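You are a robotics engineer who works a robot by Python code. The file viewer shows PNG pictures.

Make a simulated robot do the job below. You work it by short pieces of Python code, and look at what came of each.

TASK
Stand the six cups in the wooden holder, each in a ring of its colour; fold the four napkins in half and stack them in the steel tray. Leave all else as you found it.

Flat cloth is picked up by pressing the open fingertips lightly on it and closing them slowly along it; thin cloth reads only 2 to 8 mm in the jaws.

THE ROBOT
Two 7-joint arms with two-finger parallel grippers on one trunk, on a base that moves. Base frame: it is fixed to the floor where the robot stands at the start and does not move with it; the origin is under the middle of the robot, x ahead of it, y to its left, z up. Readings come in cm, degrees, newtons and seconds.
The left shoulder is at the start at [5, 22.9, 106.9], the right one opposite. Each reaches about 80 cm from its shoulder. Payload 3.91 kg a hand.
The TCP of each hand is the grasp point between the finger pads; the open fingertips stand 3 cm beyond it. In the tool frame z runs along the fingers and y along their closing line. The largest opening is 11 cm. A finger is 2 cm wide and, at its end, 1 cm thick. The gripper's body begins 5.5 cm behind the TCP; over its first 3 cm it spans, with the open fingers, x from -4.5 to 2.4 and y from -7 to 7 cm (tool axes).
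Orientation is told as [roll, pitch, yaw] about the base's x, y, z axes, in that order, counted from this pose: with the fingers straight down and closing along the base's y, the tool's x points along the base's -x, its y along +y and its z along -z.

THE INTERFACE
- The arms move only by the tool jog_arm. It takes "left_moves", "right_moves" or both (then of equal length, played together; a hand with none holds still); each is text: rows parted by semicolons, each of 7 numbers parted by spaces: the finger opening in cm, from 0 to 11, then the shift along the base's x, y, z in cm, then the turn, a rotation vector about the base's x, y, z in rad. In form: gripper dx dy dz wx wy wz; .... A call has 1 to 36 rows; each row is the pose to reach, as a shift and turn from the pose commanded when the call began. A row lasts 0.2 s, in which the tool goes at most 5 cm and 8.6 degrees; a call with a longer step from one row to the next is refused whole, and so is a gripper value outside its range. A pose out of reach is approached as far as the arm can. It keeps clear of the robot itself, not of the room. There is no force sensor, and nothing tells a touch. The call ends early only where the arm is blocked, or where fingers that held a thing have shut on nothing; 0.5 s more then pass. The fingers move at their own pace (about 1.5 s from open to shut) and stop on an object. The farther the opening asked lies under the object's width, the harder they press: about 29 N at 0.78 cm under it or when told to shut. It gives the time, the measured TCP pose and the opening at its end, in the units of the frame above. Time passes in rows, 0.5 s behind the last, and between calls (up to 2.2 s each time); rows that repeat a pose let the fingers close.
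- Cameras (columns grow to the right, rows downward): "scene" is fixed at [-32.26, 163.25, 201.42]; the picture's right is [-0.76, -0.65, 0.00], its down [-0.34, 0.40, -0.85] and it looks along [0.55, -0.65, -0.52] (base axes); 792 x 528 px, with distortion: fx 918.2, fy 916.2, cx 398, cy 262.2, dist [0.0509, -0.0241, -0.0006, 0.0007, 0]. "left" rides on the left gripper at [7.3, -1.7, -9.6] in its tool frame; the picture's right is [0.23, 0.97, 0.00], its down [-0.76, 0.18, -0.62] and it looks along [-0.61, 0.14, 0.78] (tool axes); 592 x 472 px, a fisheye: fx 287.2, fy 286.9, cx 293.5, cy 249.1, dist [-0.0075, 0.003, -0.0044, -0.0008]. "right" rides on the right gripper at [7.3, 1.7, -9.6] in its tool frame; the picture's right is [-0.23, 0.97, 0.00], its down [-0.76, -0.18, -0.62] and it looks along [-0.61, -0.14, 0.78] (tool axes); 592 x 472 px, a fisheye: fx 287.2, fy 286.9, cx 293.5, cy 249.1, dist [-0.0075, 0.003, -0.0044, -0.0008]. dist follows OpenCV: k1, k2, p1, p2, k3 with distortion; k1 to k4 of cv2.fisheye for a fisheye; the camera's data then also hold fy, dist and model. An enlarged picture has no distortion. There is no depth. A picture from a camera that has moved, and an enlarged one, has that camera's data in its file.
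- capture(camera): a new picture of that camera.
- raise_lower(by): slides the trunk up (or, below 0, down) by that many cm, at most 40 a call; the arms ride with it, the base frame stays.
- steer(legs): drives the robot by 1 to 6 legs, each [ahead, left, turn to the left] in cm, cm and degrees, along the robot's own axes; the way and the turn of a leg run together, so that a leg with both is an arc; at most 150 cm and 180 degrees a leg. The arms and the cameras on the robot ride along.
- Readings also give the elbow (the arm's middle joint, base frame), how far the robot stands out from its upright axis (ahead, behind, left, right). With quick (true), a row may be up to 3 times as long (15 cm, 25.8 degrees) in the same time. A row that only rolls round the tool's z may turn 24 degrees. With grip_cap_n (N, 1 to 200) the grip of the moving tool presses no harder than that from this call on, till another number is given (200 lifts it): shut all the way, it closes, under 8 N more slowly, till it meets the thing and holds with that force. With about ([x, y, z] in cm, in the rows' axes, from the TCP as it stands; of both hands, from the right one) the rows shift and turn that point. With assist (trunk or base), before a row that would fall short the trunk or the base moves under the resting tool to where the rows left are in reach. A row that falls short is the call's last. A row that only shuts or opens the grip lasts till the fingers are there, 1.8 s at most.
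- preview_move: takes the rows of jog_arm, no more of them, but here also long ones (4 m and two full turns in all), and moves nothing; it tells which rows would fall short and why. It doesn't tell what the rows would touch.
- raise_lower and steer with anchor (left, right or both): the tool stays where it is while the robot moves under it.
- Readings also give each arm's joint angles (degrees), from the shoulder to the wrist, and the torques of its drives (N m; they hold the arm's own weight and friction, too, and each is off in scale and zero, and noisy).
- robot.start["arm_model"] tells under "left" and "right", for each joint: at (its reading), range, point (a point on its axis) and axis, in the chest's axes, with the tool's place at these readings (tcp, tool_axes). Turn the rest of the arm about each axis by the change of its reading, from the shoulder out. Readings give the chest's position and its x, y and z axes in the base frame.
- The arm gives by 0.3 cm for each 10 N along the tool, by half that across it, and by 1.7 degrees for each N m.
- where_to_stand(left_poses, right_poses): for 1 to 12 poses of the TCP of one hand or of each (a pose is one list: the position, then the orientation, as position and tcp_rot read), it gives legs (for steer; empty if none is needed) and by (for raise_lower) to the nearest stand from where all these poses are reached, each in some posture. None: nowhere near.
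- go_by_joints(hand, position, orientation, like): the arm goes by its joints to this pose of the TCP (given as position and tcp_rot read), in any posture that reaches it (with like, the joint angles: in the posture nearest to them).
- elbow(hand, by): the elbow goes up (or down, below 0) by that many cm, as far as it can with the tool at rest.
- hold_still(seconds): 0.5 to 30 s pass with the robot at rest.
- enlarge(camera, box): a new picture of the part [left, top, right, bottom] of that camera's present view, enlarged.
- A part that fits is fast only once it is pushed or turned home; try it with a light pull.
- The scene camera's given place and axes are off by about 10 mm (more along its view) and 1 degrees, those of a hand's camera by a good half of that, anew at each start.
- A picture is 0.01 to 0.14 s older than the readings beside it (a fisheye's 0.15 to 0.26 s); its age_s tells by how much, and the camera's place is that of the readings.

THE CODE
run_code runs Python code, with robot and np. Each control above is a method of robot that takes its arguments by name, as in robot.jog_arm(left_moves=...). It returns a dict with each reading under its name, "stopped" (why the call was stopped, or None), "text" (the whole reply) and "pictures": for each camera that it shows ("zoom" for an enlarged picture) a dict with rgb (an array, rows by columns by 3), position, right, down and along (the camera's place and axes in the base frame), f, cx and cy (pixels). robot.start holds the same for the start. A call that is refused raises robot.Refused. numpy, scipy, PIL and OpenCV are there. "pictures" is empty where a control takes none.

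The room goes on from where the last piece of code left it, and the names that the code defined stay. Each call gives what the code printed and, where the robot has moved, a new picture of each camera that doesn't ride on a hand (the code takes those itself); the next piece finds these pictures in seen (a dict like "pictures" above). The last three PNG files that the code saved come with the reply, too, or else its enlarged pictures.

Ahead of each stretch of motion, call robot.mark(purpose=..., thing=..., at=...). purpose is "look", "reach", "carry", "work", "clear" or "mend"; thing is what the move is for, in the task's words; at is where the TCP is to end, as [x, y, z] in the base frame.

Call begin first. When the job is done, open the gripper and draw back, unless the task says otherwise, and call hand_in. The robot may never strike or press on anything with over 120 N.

Request:
begin()

```text
The code runs in /workdir/runs/start0.
time: 0.0
left_position: [42.15, 40.56, 122.05]
left_tcp_rot: [-0.2, 0.4, 0.2]
left_grip_width: 11.0
left_joint angles: [-20.5, 138.3, 36.1, 65.0, 130.5, -112.1, 7.6]
left_joint torques: [6.82, 4.99, 3.78, -4.76, -0.02, -0.01, -0.06]
left_elbow: [14.88, 42.61, 128.71]
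right_position: [41.44, 1.34, 126.32]
right_tcp_rot: [0.4, -0.1, 0.1]
right_grip_width: 11.0
right_joint angles: [142.6, -4.0, -105.3, 43.3, 140.9, -115.1, 51.9]
right_joint torques: [10.97, 2.6, 3.43, -2.03, -0.06, 0.09, 0.13]
right_elbow: [24.09, -18.8, 130.99]
trunk travel left (down, up): [-28.9, 21.4]
robot x, y, heading: [0.32, -0.11, 0.0]
stands out: [47.0, 30.0, 50.0, 30.0]
chest position: [-0.01, -0.01, 106.88]
chest axes: [[1.0, 0.0, 0.0], [0.0, 1.0, 0.0], [0.0, 0.0, 1.0]]
at 0 s; pictures: scene
```

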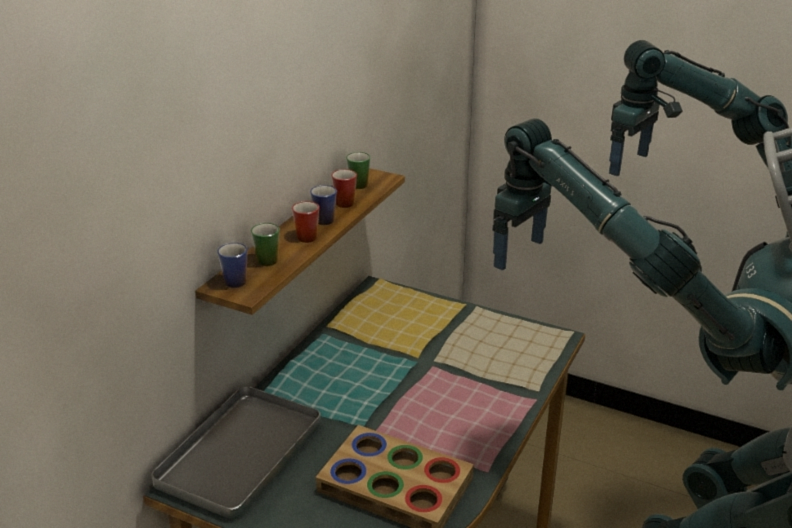

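```python
import numpy as np, cv2, json
from PIL import Image
print(robot.start.keys())
print({k:(v if k!='pictures' else None) for k,v in robot.start.items()})
def save(p,name): Image.fromarray(p['rgb']).save(name)
S0=robot.start['pictures']['scene']
print({k:v for k,v in S0.items() if k!='rgb'})
L0=robot.capture(camera='left')['pictures']['left']
R0=robot.capture(camera='right')['pictures']['right']
print({k:v for k,v in L0.items() if k!='rgb'})
print({k:v for k,v in R0.items() if k!='rgb'})
Image.fromarray(L0['rgb']).resize((1184,944),Image.LANCZOS).save('L0.png');Image.fromarray(R0['rgb']).resize((1184,944),Image.LANCZOS).save('R0.png')
```

```text
dict_keys(['stopped', 'text', 'time', 'left_position', 'left_tcp_rot', 'left_grip_width', 'left_joint angles', 'left_joint torques', 'left_elbow', 'right_position', 'right_tcp_rot', 'right_grip_width', 'right_joint angles', 'right_joint torques', 'right_elbow', 'trunk travel left (down, up)', 'robot x, y, heading', 'stands out', 'chest position', 'chest axes', 'pictures', 'arm_model'])
{'stopped': None, 'text': 'time: 0.0\nleft_position: [42.15, 40.56, 122.05]\nleft_tcp_rot: [-0.2, 0.4, 0.2]\nleft_grip_width: 11.0\nleft_joint angles: [-20.5, 138.3, 36.1, 65.0, 130.5, -112.1, 7.6]\nleft_joint torques: [6.82, 4.99, 3.78, -4.76, -0.02, -0.01, -0.06]\nleft_elbow: [14.88, 42.61, 128.71]\nright_position: [41.44, 1.34, 126.32]\nright_tcp_rot: [0.4, -0.1, 0.1]\nright_grip_width: 11.0\nright_joint angles: [142.6, -4.0, -105.3, 43.3, 140.9, -115.1, 51.9]\nright_joint torques: [10.97, 2.6, 3.43, -2.03, -0.06, 0.09, 0.13]\nright_elbow: [24.09, -18.8, 130.99]\ntrunk travel left (down, up): [-28.9, 21.4]\nrobot x, y, heading: [0.32, -0.11, 0.0]\nstands out: [47.0, 30.0, 50.0, 30.0]\nchest position: [-0.01, -0.01, 106.88]\nchest axes: [[1.0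, 0.0, 0.0], [0.0, 1.0, 0.0], [0.0, 0.0, 1.0]]', 'time': 0.0, 'left_position': [42.15, 40.56, 122.05], 'left_tcp_rot': [-0.2, 0.4, 0.2], 'left_grip_width': 11.0, 'left_joint angles': [-20.5, 138.3, 36.1, 65.0, 130.5, -112.1, 7.6], 'left_joint torques': [6.82, 4.99, 3.78, -4.76, -0.02, -0.01, -0.06], 'left_elbow': [14.88, 42.61, 128.71], 'right_position': [41.44, 1.34, 126.32], 'right_tcp_rot': [0.4, -0.1, 0.1], 'right_grip_width': 11.0, 'right_joint angles': [142.6, -4.0, -105.3, 43.3, 140.9, -115.1, 51.9], 'right_joint torques': [10.97, 2.6, 3.43, -2.03, -0.06, 0.09, 0.13], 'right_elbow': [24.09, -18.8, 130.99], 'trunk travel left (down, up)': [-28.9, 21.4], 'robot x, y, heading': [0.32, -0.11, 0.0], 'stands out': [47.0, 30.0, 50.0, 30.0], 'chest position': [-0.01, -0.01, 106.88], 'chest axes': [[1.0, 0.0, 0.0], [0.0, 1.0, 0.0], [0.0, 0.0, 1.0]], 'pictures': None, 'arm_model': {'left': {'at': [-20.54, 138.34, 36.06, 65.05, 130.49, -112.08, 7.59], 'range': [[-66.0, 170.0], [-23.0, 147.0], [-147.0, 147.0], [2.0, 144.0], [-164.0, 164.0], [-115.0, 115.0], [-172.0, 172.0]], 'point': [[5.0, 16.46, 0.0], [5.0, 22.9, 0.0], [7.44, 29.08, 6.51], [14.92, 42.63, 21.85], [23.48, 43.07, 26.61], [42.28, 40.65, 34.16], [42.24, 40.63, 28.66]], 'axis': [[0.0, -1.0, 0.0], [0.9364, 0.0, -0.3509], [-0.2621, -0.6647, -0.6996], [0.3627, 0.604, -0.7097], [-0.9214, 0.1183, -0.3701], [-0.1293, -0.9916, 0.0049], [0.0067, 0.004, 1.0]], 'slides': [False, False, False, False, False, False, False], 'tcp': [42.15, 40.57, 15.16], 'tool_axes': [[-1.0, -0.0028, 0.0067], [-0.0029, 1.0, -0.004], [-0.0067, -0.004, -1.0]]}, 'right': {'at': [142.57, -4.01, -105.3, 43.28, 140.94, -115.12, 51.87], 'range': [[-66.0, 170.0], [-23.0, 147.0], [-147.0, 147.0], [2.0, 144.0], [-164.0, 164.0], [-115.0, 115.0], [-172.0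, 172.0]], 'point': [[5.0, -16.46, 0.0], [5.0, -22.9, 0.0], [10.64, -22.25, 7.37], [24.13, -18.81, 24.13], [30.07, -13.29, 29.65], [41.43, 1.2, 38.43], [41.43, 1.24, 32.93]], 'axis': [[0.0, -1.0, 0.0], [0.7941, 0.0, -0.6078], [0.6063, 0.0699, 0.7921], [-0.7771, 0.2632, 0.5716], [0.557, 0.7105, 0.4301], [0.788, -0.6156, -0.0035], [0.001, 0.007, -1.0]], 'slides': [False, False, False, False, False, False, False], 'tcp': [41.45, 1.34, 19.43], 'tool_axes': [[-1.0, -0.0023, -0.001], [-0.0023, 1.0, 0.007], [0.001, 0.007, -1.0]]}}}
{'position': array([-32.26, 163.25, 201.42]), 'right': array([-0.7641, -0.6451,  0.    ]), 'down': array([-0.335 ,  0.3968, -0.8546]), 'along': array([ 0.5513, -0.653 , -0.5193]), 'f': 918.2, 'cx': 398.0, 'cy': 262.2, 'fy': 916.2, 'dist': array([ 0.0509, -0.0241, -0.0006,  0.0007,  0.    ]), 'model': 'radial', 'age_s': 0.057}
{'position': array([ 34.97,  38.92, 131.57]), 'right': array([-0.2293,  0.9734, -0.004 ]), 'down': array([0.7645, 0.1827, 0.6182]), 'along': array([ 0.6025,  0.1387, -0.786 ]), 'f': 287.2, 'cx': 293.5, 'cy': 249.1, 'fy': 286.9, 'dist': array([-0.0075,  0.003 , -0.0044, -0.0008]), 'model': 'fisheye', 'age_s': 0.188}
{'position': array([ 34.21,   2.94, 135.88]), 'right': array([0.2252, 0.9743, 0.0061]), 'down': array([ 0.7604, -0.1796,  0.6241]), 'along': array([ 0.6092, -0.1359, -0.7813]), 'f': 287.2, 'cx': 293.5, 'cy': 249.1, 'fy': 286.9, 'dist': array([-0.0075,  0.003 , -0.0044, -0.0008]), 'model': 'fisheye', 'age_s': 0.193}
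at 0 s; pictures: L0.png, R0.png
```

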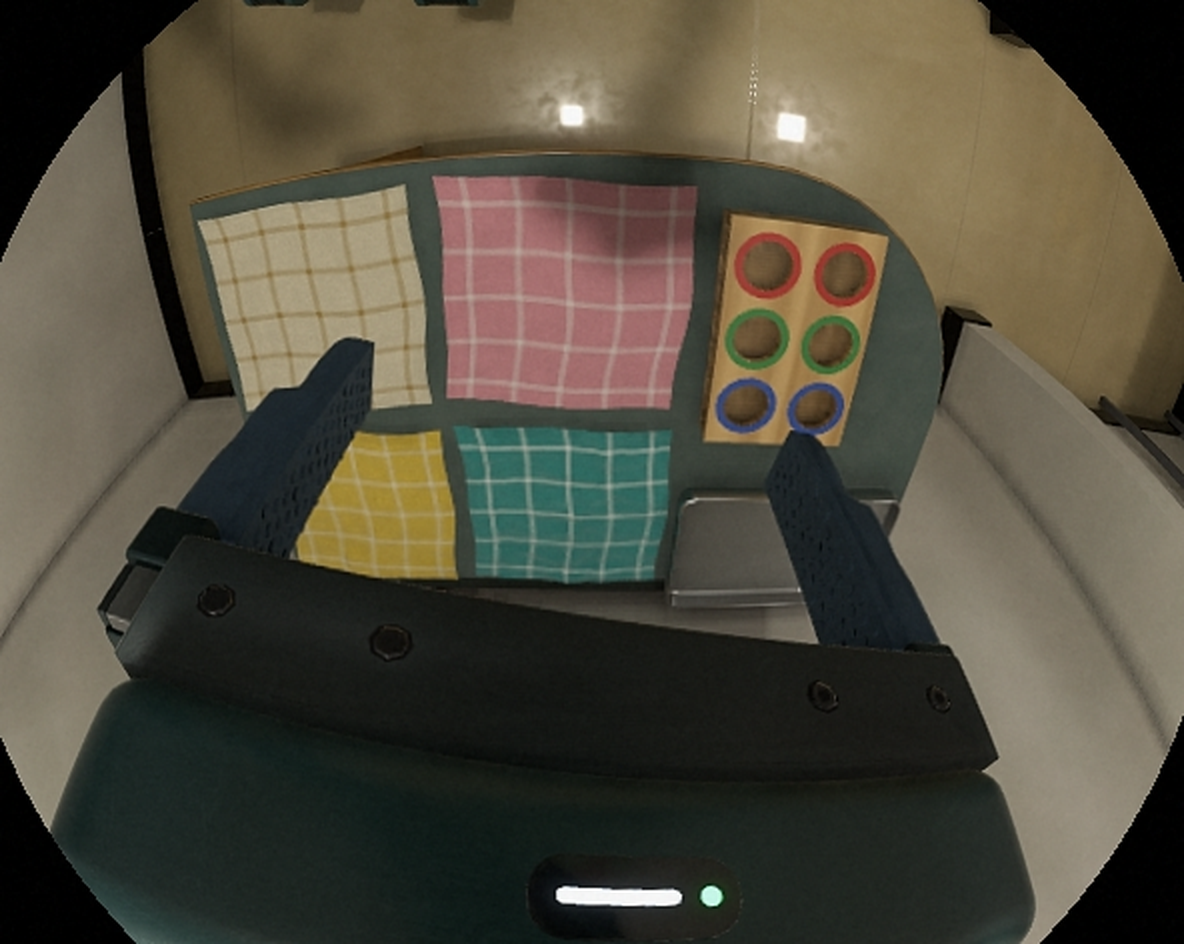

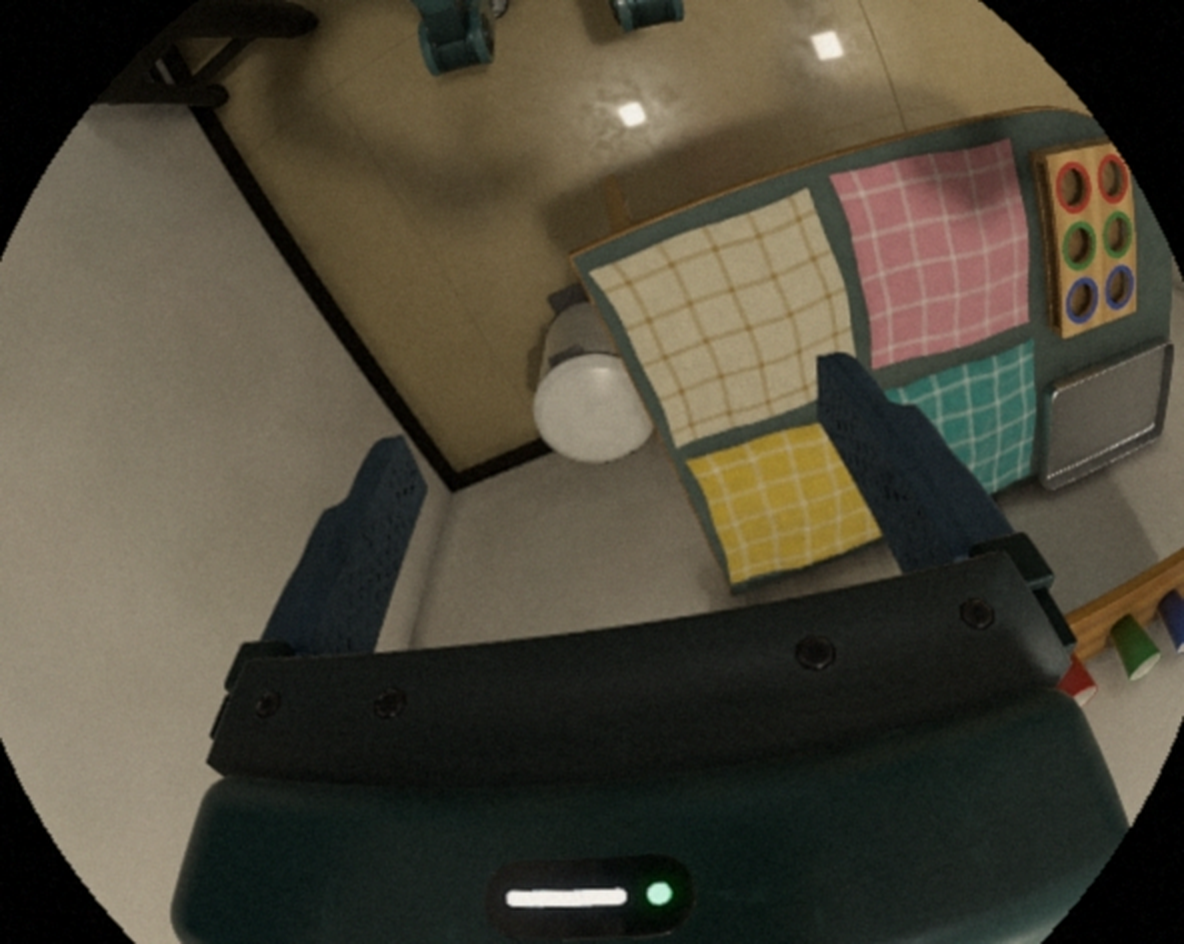

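```python
Z={}
def zoom(cam,box,name):
    r=robot.enlarge(camera=cam,box=box); p=r['pictures']['zoom']; Z[name]=p; save(p,name+'.png'); return p
p=zoom('scene',[180,130,420,320],'zs_shelf')
print({k:v for k,v in p.items() if k!='rgb'},p['rgb'].shape)
p=zoom('scene',[130,370,500,528],'zs_front')
p=zoom('scene',[250,260,600,480],'zs_nap')
```

```text
{'position': array([-32.26, 163.25, 201.42]), 'right': array([-0.7641, -0.6451,  0.    ]), 'down': array([-0.335 ,  0.3968, -0.8546]), 'along': array([ 0.5513, -0.653 , -0.5193]), 'f': 2528.2, 'cx': 665.0, 'cy': 364.2, 'age_s': 0.057} (524, 792, 3)
at 0 s; pictures: zs_shelf.png, zs_front.png, zs_nap.png
```

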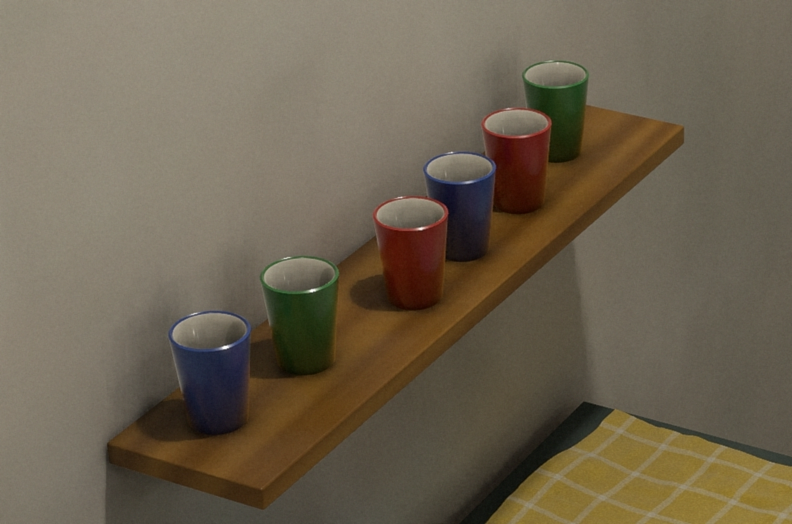

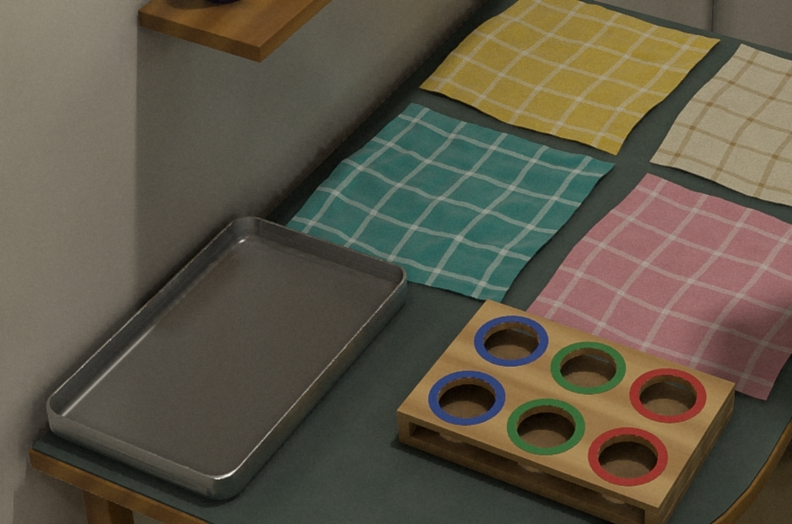

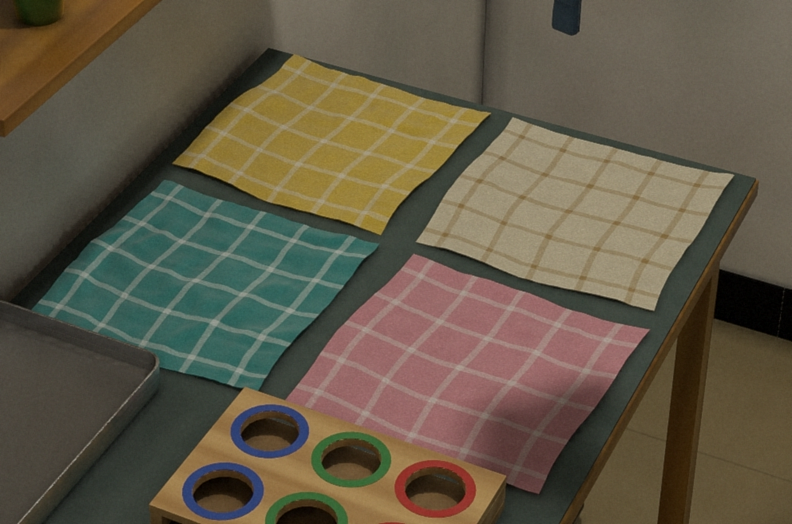

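```python
def ray(p,u,v):
    fx=p['f']; fy=p.get('fy',fx)
    K=np.array([[fx,0,p['cx']],[0,fy,p['cy']],[0,0,1.]])
    pt=np.array([[[u,v]]],float)
    m=p.get('model')
    if m=='fisheye':
        x=(u-p['cx'])/fx; y=(v-p['cy'])/fy; td=np.hypot(x,y); k=p['dist']; t=td
        for _ in range(20):
            t=td/(1+k[0]*t**2+k[1]*t**4+k[2]*t**6+k[3]*t**8)
        c=np.array([np.sin(t)*x/max(td,1e-9),np.sin(t)*y/max(td,1e-9),np.cos(t)])
    elif m=='radial':
        x,y=cv2.undistortPoints(pt,K,np.array(p['dist']))[0,0]; c=np.array([x,y,1])
    else:
        c=np.array([(u-p['cx'])/fx,(v-p['cy'])/fy,1])
    d=c[0]*np.array(p['right'])+c[1]*np.array(p['down'])+c[2]*np.array(p['along'])
    return np.array(p['position'],float),d/np.linalg.norm(d)
def proj(p,X):
    X=np.atleast_2d(np.array(X,float))-np.array(p['position'])
    c=np.stack([X@np.array(p['right']),X@np.array(p['down']),X@np.array(p['along'])],1)
    fx=p['f']; fy=p.get('fy',fx); m=p.get('model')
    if m=='fisheye':
        r=np.hypot(c[:,0],c[:,1]); t=np.arctan2(r,c[:,2]); k=p['dist']
        td=t*(1+k[0]*t**2+k[1]*t**4+k[2]*t**6+k[3]*t**8)
        x=td*c[:,0]/np.maximum(r,1e-9); y=td*c[:,1]/np.maximum(r,1e-9)
    else:
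        x=c[:,0]/c[:,2]; y=c[:,1]/c[:,2]
        if m=='radial':
            k1,k2,p1,p2,k3=p['dist']; r2=x*x+y*y; s=1+k1*r2+k2*r2**2+k3*r2**3
            x,y=x*s+2*p1*x*y+p2*(r2+2*x*x), y*s+p1*(r2+2*y*y)+2*p2*x*y
    return np.stack([fx*x+p['cx'],fy*y+p['cy']],1)
def onz(p,u,v,z):
    o,d=ray(p,u,v); return o+d*(z-o[2])/d[2]
def tri(obs):
    A=np.zeros((3,3));b=np.zeros(3);rs=[]
    for p,u,v in obs:
        o,d=ray(p,u,v); M=np.eye(3)-np.outer(d,d); A+=M;b+=M@o; rs.append((o,d))
    X=np.linalg.solve(A,b)
    return X,[round(float(np.linalg.norm(np.cross(X-o,d))),2) for o,d in rs]
np.set_printoptions(precision=2,suppress=True,linewidth=160)
p=zoom('left',[335,85,465,245],'zl_holder'); print({k:v for k,v in p.items() if k!='rgb'},p['rgb'].shape)
p=zoom('left',[85,70,365,300],'zl_nap')
p=zoom('right',[280,50,592,310],'zr_tab')
```

```text
{'position': array([ 34.97,  38.92, 131.57]), 'right': array([-0.23,  0.97, -0.  ]), 'down': array([0.76, 0.18, 0.62]), 'along': array([ 0.6 ,  0.14, -0.79]), 'f': 795.5, 'cx': -77.1, 'cy': 603.1, 'age_s': 0.188} (592, 592, 3)
at 0 s; pictures: zl_holder.png, zl_nap.png, zr_tab.png
```

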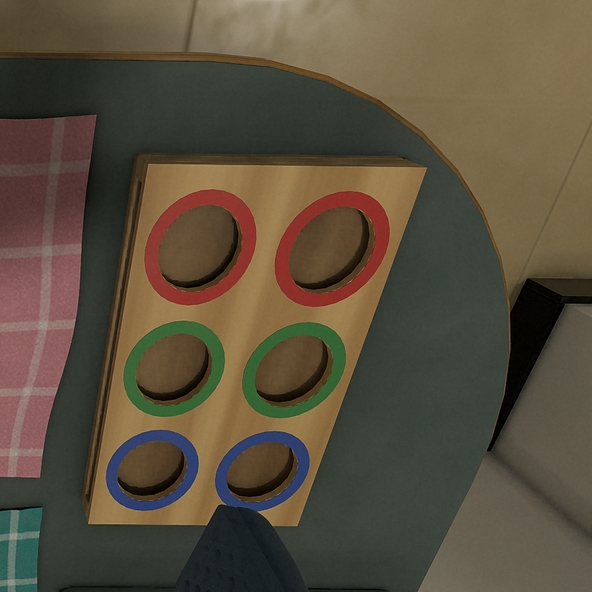

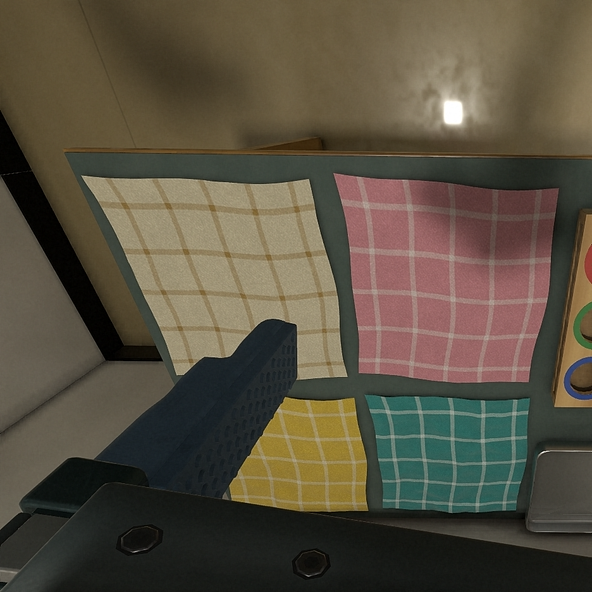

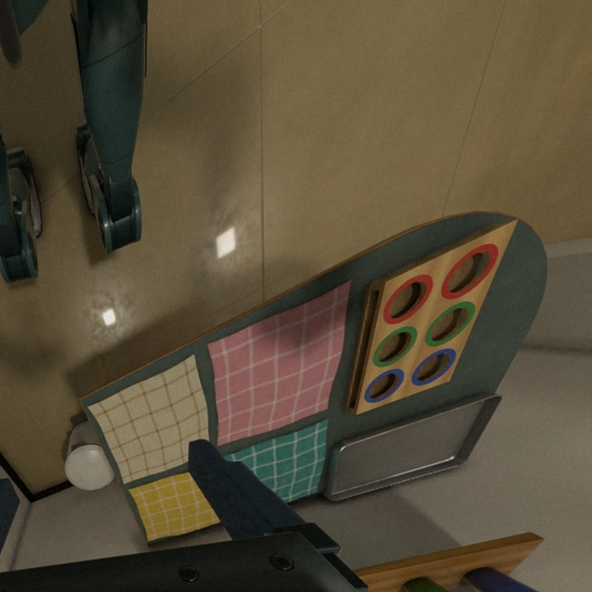

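```python
zs=Z['zs_nap'];zl=Z['zl_nap'];zr=Z['zr_tab'];zf=Z['zs_front'];zh=Z['zl_holder'];zsh=Z['zs_shelf']
def r2(u,v): return (R0,(u+.5)/2-.5,(v+.5)/2-.5)
def l2(u,v): return (L0,(u+.5)/2-.5,(v+.5)/2-.5)
C={
'cream--':[(zs,734,175),(zl,82,176),r2(590,271)],
'cream-+':[(zs,655,310),(zl,309,180),r2(807,189)],
'cream++':[(zs,417,242),(zl,346,377)],
'cream+-':[(zs,513,118),r2(677,447)],
'pink--':[(zs,649,329),(zl,334,173),r2(831,175)],
'pink-+':[(zs,540,493),(zl,559,188),r2(1009,140)],
'pink++':[(zl,529,382),r2(1028,321)],
'pink+-':[(zs,414,255),(zl,360,374),r2(873,368)],
'teal--':[(zs,379,244),(zl,366,394)],
'teal-+':[(zl,529,398),r2(1033,341)],
'teal+-':[(zs,166,180),(zl,383,508)],
'yel--':[(zs,490,113),r2(686,460)],
'yel-+':[(zs,381,235),(zl,355,398)],
'yel++':[(zs,173,163),(zl,367,511)],
'yel+-':[(zs,296,55),r2(731,583)],
'hold--':[(zf,735,385),(zh,147,164),(zr,386,278)],
'hold-+':[(zf,660,511),(zh,427,167),(zr,517,221)],
'hold++':[(zf,397,411),(zh,298,526),(zr,450,380)],
'hold+-':[(zf,486,300),(zh,89,524),(zr,356,413)],
'tab--':[(zs,757,180),(zl,65,151),r2(571,257)],
}
for k,o in C.items():
    print(k,*tri(o), tri([x for x in o if x[0]['position'][2]<200])[0] if len([x for x in o if x[0]['position'][2]<200])>1 else '')
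```

```text
cream-- [50.8  -0.89 74.41] [1.1, 1.54, 0.77] [49.91 -0.16 77.95]
cream-+ [45.2  23.88 74.53] [0.86, 1.3, 1.1] [44.79 23.54 77.94]
cream++ [71.48 27.52 70.86] [0.13, 0.13] 
cream+- [76.16  5.38 73.36] [0.84, 0.84] 
pink-- [43.88 26.77 74.72] [0.87, 1.4, 1.09] [43.44 26.23 78.35]
pink-+ [39.37 51.66 74.8 ] [0.77, 1.13, 1.41] [39.32 49.7  78.9 ]
pink++ [62.6  54.23 78.6 ] [0.73, 0.73] [62.6  54.23 78.6 ]
pink+- [68.79 31.46 74.13] [1.08, 1.29, 1.28] [67.1  30.7  77.84]
teal-- [73.57 31.02 71.55] [0.04, 0.04] 
teal-+ [64.92 54.85 79.4 ] [0.94, 0.94] [64.92 54.85 79.4 ]
teal+- [98.53 36.74 71.71] [0.58, 0.58] 
yel-- [78.54  6.3  73.42] [0.77, 0.77] 
yel-+ [74.87 29.25 71.15] [0.17, 0.17] 
yel++ [100.45  33.69  71.42] [0.59, 0.59] 
yel+- [103.15  10.81  73.79] [1.27, 1.27] 
hold-- [40.54 54.9  78.16] [0.69, 1.17, 1.22] [40.29 52.52 82.39]
hold-+ [37.   71.07 78.37] [1.02, 1.08, 1.74] [37.19 66.7  83.73]
hold++ [61.62 76.63 78.4 ] [1.11, 1.1, 1.72] [59.73 72.13 83.36]
hold+- [65.43 60.58 78.04] [0.95, 1.14, 1.47] [63.58 57.9  82.17]
tab-- [48.9  -2.53 73.71] [1.08, 1.53, 0.76] [48.12 -1.74 77.21]
at 0 s; pictures: none, as the robot has not moved
```

```python
from scipy.spatial.transform import Rotation as Rot
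R_HOME=np.diag([-1.,1,-1])
def toolR(rpy): return Rot.from_euler('xyz',rpy,degrees=True).as_matrix()@R_HOME
st=robot.start
print(toolR(st['left_tcp_rot']))
from PIL import ImageDraw
def overlay(p,pts,name,scale=1,col=(255,0,0),lines=None):
    im=Image.fromarray(p['rgb']); 
    if scale!=1: im=im.resize((int(im.width*scale),int(im.height*scale)),Image.LANCZOS)
    d=ImageDraw.Draw(im)
    if len(pts):
        for u,v in proj(p,pts):
            u=(u+.5)*scale-.5;v=(v+.5)*scale-.5
            d.line([u-4,v,u+4,v],fill=col);d.line([u,v-4,u,v+4],fill=col)
    for ln in lines or []:
        q=(proj(p,ln)+.5)*scale-.5
        d.line([tuple(x) for x in q],fill=col)
    im.save(name)
def tips(pos,rpy,w):
    R=toolR(rpy); return np.array([np.array(pos)+R@np.array([x,s*(w/2+t),3]) for s in(-1,1) for x in(-1,1) for t in (0,1)])
p=zoom('scene',[460,170,610,280],'zs_lf'); overlay(p,tips(st['left_position'],st['left_tcp_rot'],11),'a.png')
p=zoom('scene',[570,85,720,185],'zs_rf'); overlay(p,tips(st['right_position'],st['right_tcp_rot'],11),'b.png')
overlay(L0,tips(st['left_position'],st['left_tcp_rot'],11),'c.png',2)
```

```text
[[-1.   -0.   -0.01]
 [-0.    1.   -0.  ]
 [ 0.01 -0.   -1.  ]]
at 0 s; pictures: zs_rf.png, b.png, c.png
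```

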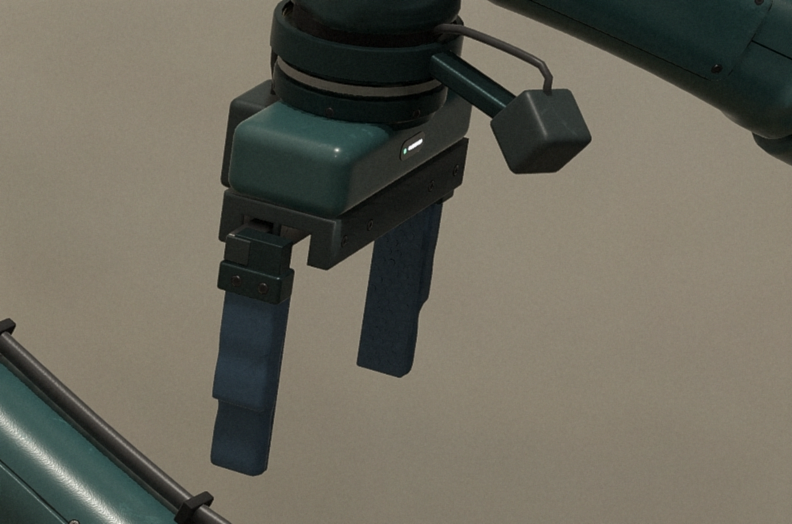

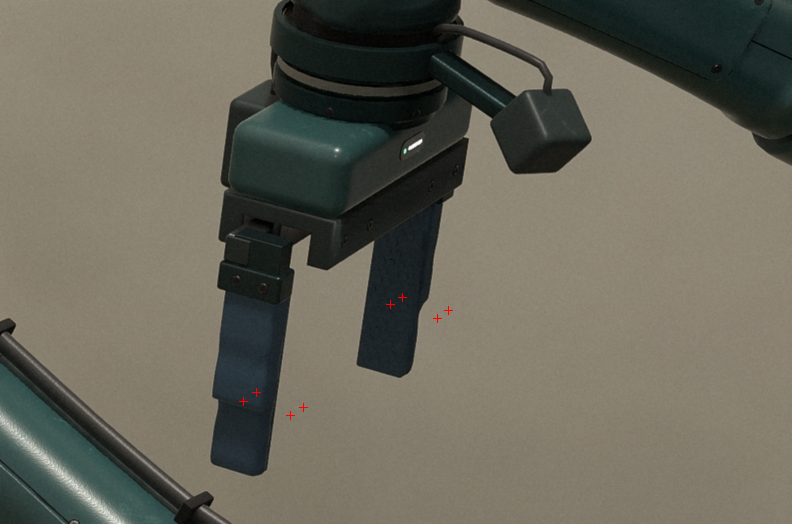

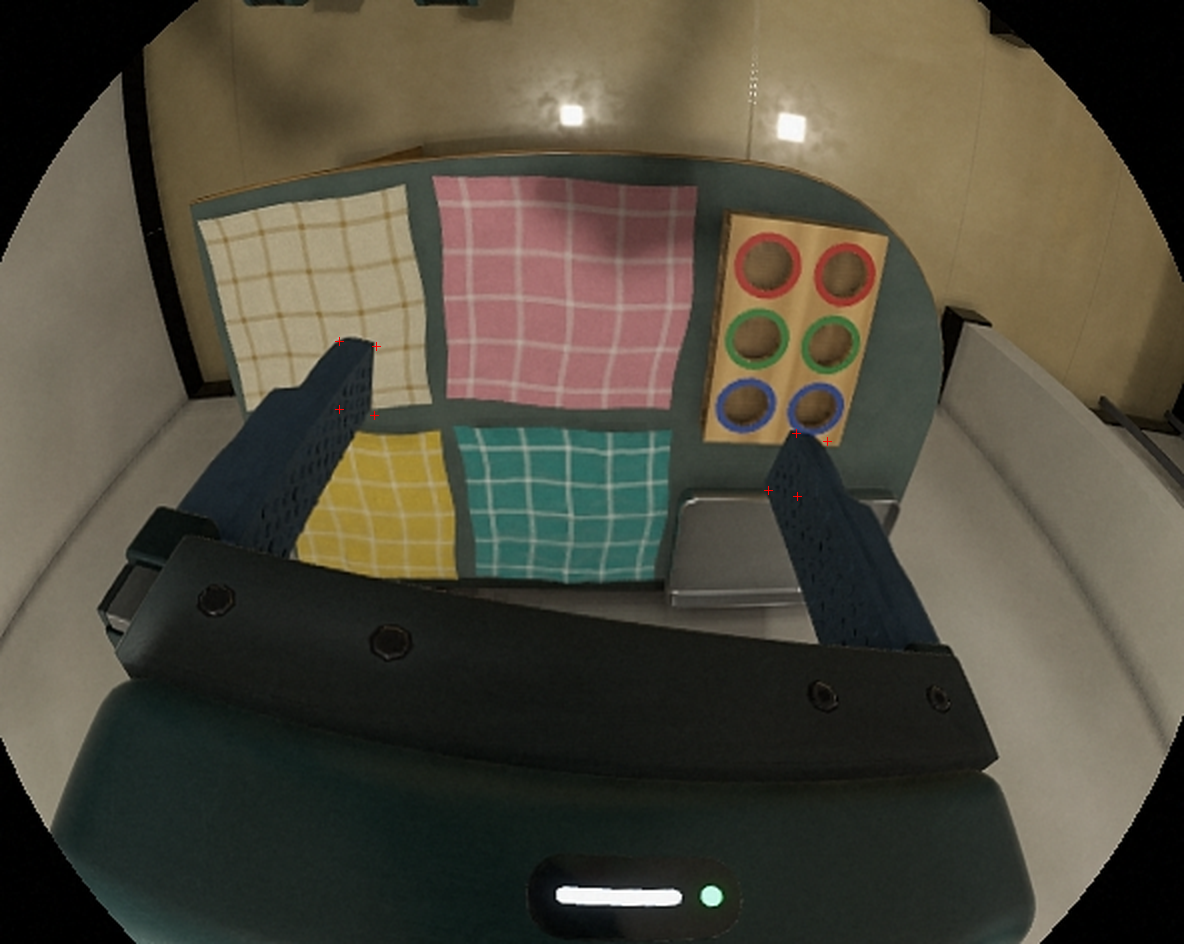

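```python
overlay(Z['zs_lf'],tips(st['left_position'],st['left_tcp_rot'],11),'a.png')
overlay(R0,tips(st['right_position'],st['right_tcp_rot'],11),'c.png',2)
print(proj(Z['zs_lf'],tips(st['left_position'],st['left_tcp_rot'],11)))
print(proj(Z['zs_rf'],tips(st['right_position'],st['right_tcp_rot'],11)))
```

```text
[[397.88 289.55]
 [411.98 279.76]
 [442.26 305.69]
 [456.27 295.77]
 [235.27 402.53]
 [219.77 413.3 ]
 [280.52 420.18]
 [265.09 431.1 ]]
[[390.92 304.82]
 [402.66 297.14]
 [437.03 318.22]
 [448.68 310.45]
 [256.19 392.95]
 [243.42 401.3 ]
 [303.32 407.4 ]
 [290.64 415.86]]
at 0 s; pictures: a.png, c.png
```

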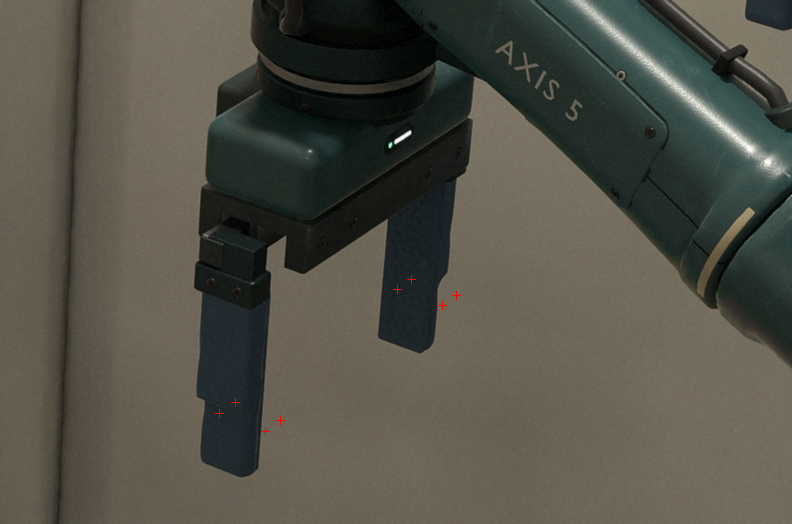

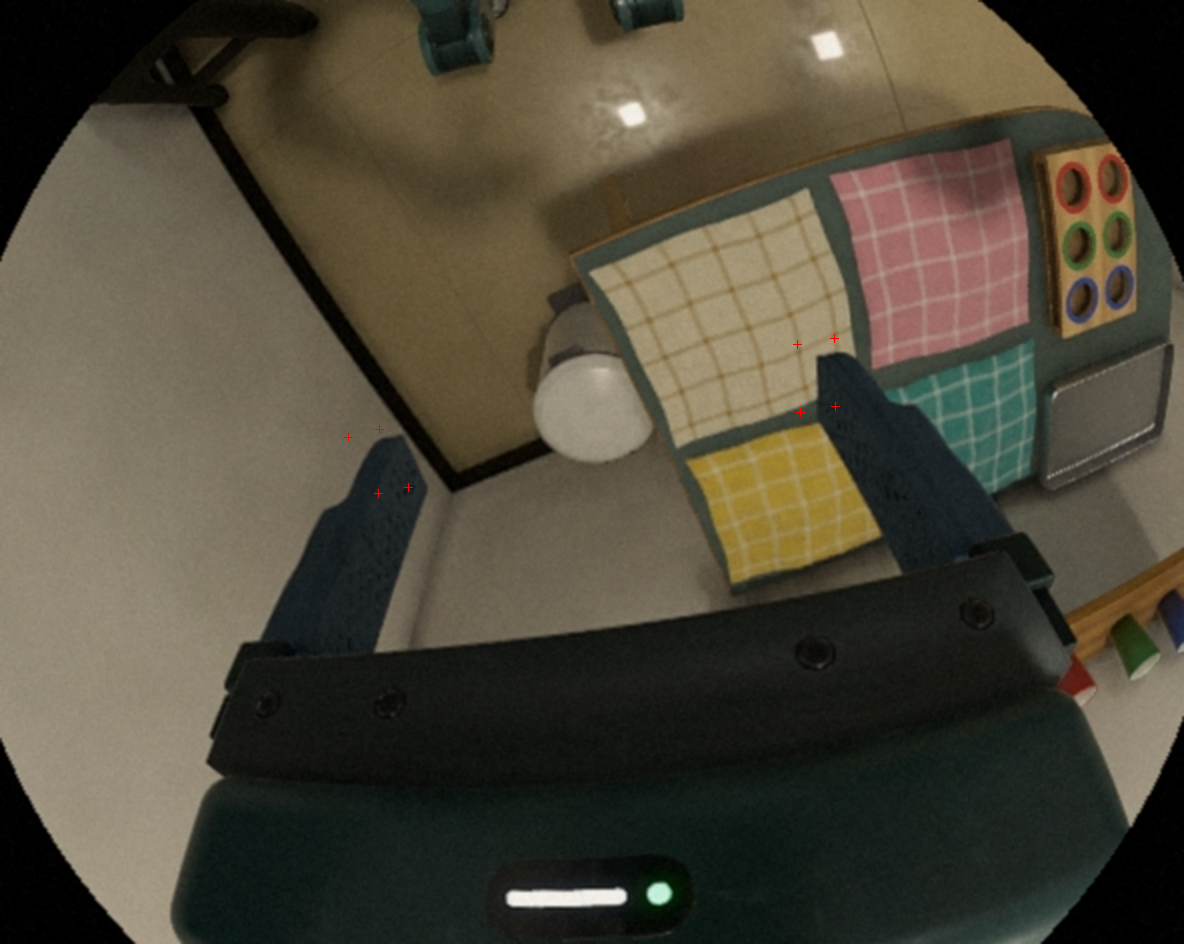

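```python
def grid(names,out,cols=2):
    ims=[Image.fromarray(Z[n]['rgb']) for n in names]
    w=max(i.width for i in ims);h=max(i.height for i in ims)
    rows=(len(ims)+cols-1)//cols
    G=Image.new('RGB',(w*cols,h*rows))
    for k,i in enumerate(ims): G.paste(i,((k%cols)*w,(k//cols)*h))
    G.save(out); print(out,w,h)
def zq(cam,box,name):
    r=robot.enlarge(camera=cam,box=box); p=r['pictures']['zoom']; Z[name]=p; return p
zq('left',[135,145,235,245],'lf1');zq('left',[355,190,455,290],'lf2');zq('right',[150,190,250,290],'rf1');zq('right',[375,150,475,250],'rf2')
grid(['lf1','lf2','rf1','rf2'],'g1.png')
zq('right',[275,80,435,240],'rt1');zq('right',[405,55,535,195],'rt2');zq('right',[500,55,592,180],'rt3');zq('right',[490,160,592,350],'rt4')
grid(['rt1','rt2','rt3','rt4'],'g2.png')
zq('left',[85,80,225,220],'lt1');zq('left',[205,75,360,215],'lt2');zq('left',[145,200,285,310],'lt3');zq('left',[320,200,460,320],'lt4')
grid(['lt1','lt2','lt3','lt4'],'g3.png')
```

```text
g1.png 592 592
g2.png 592 592
g3.png 592 592
at 0 s; pictures: g1.png, g2.png, g3.png
```

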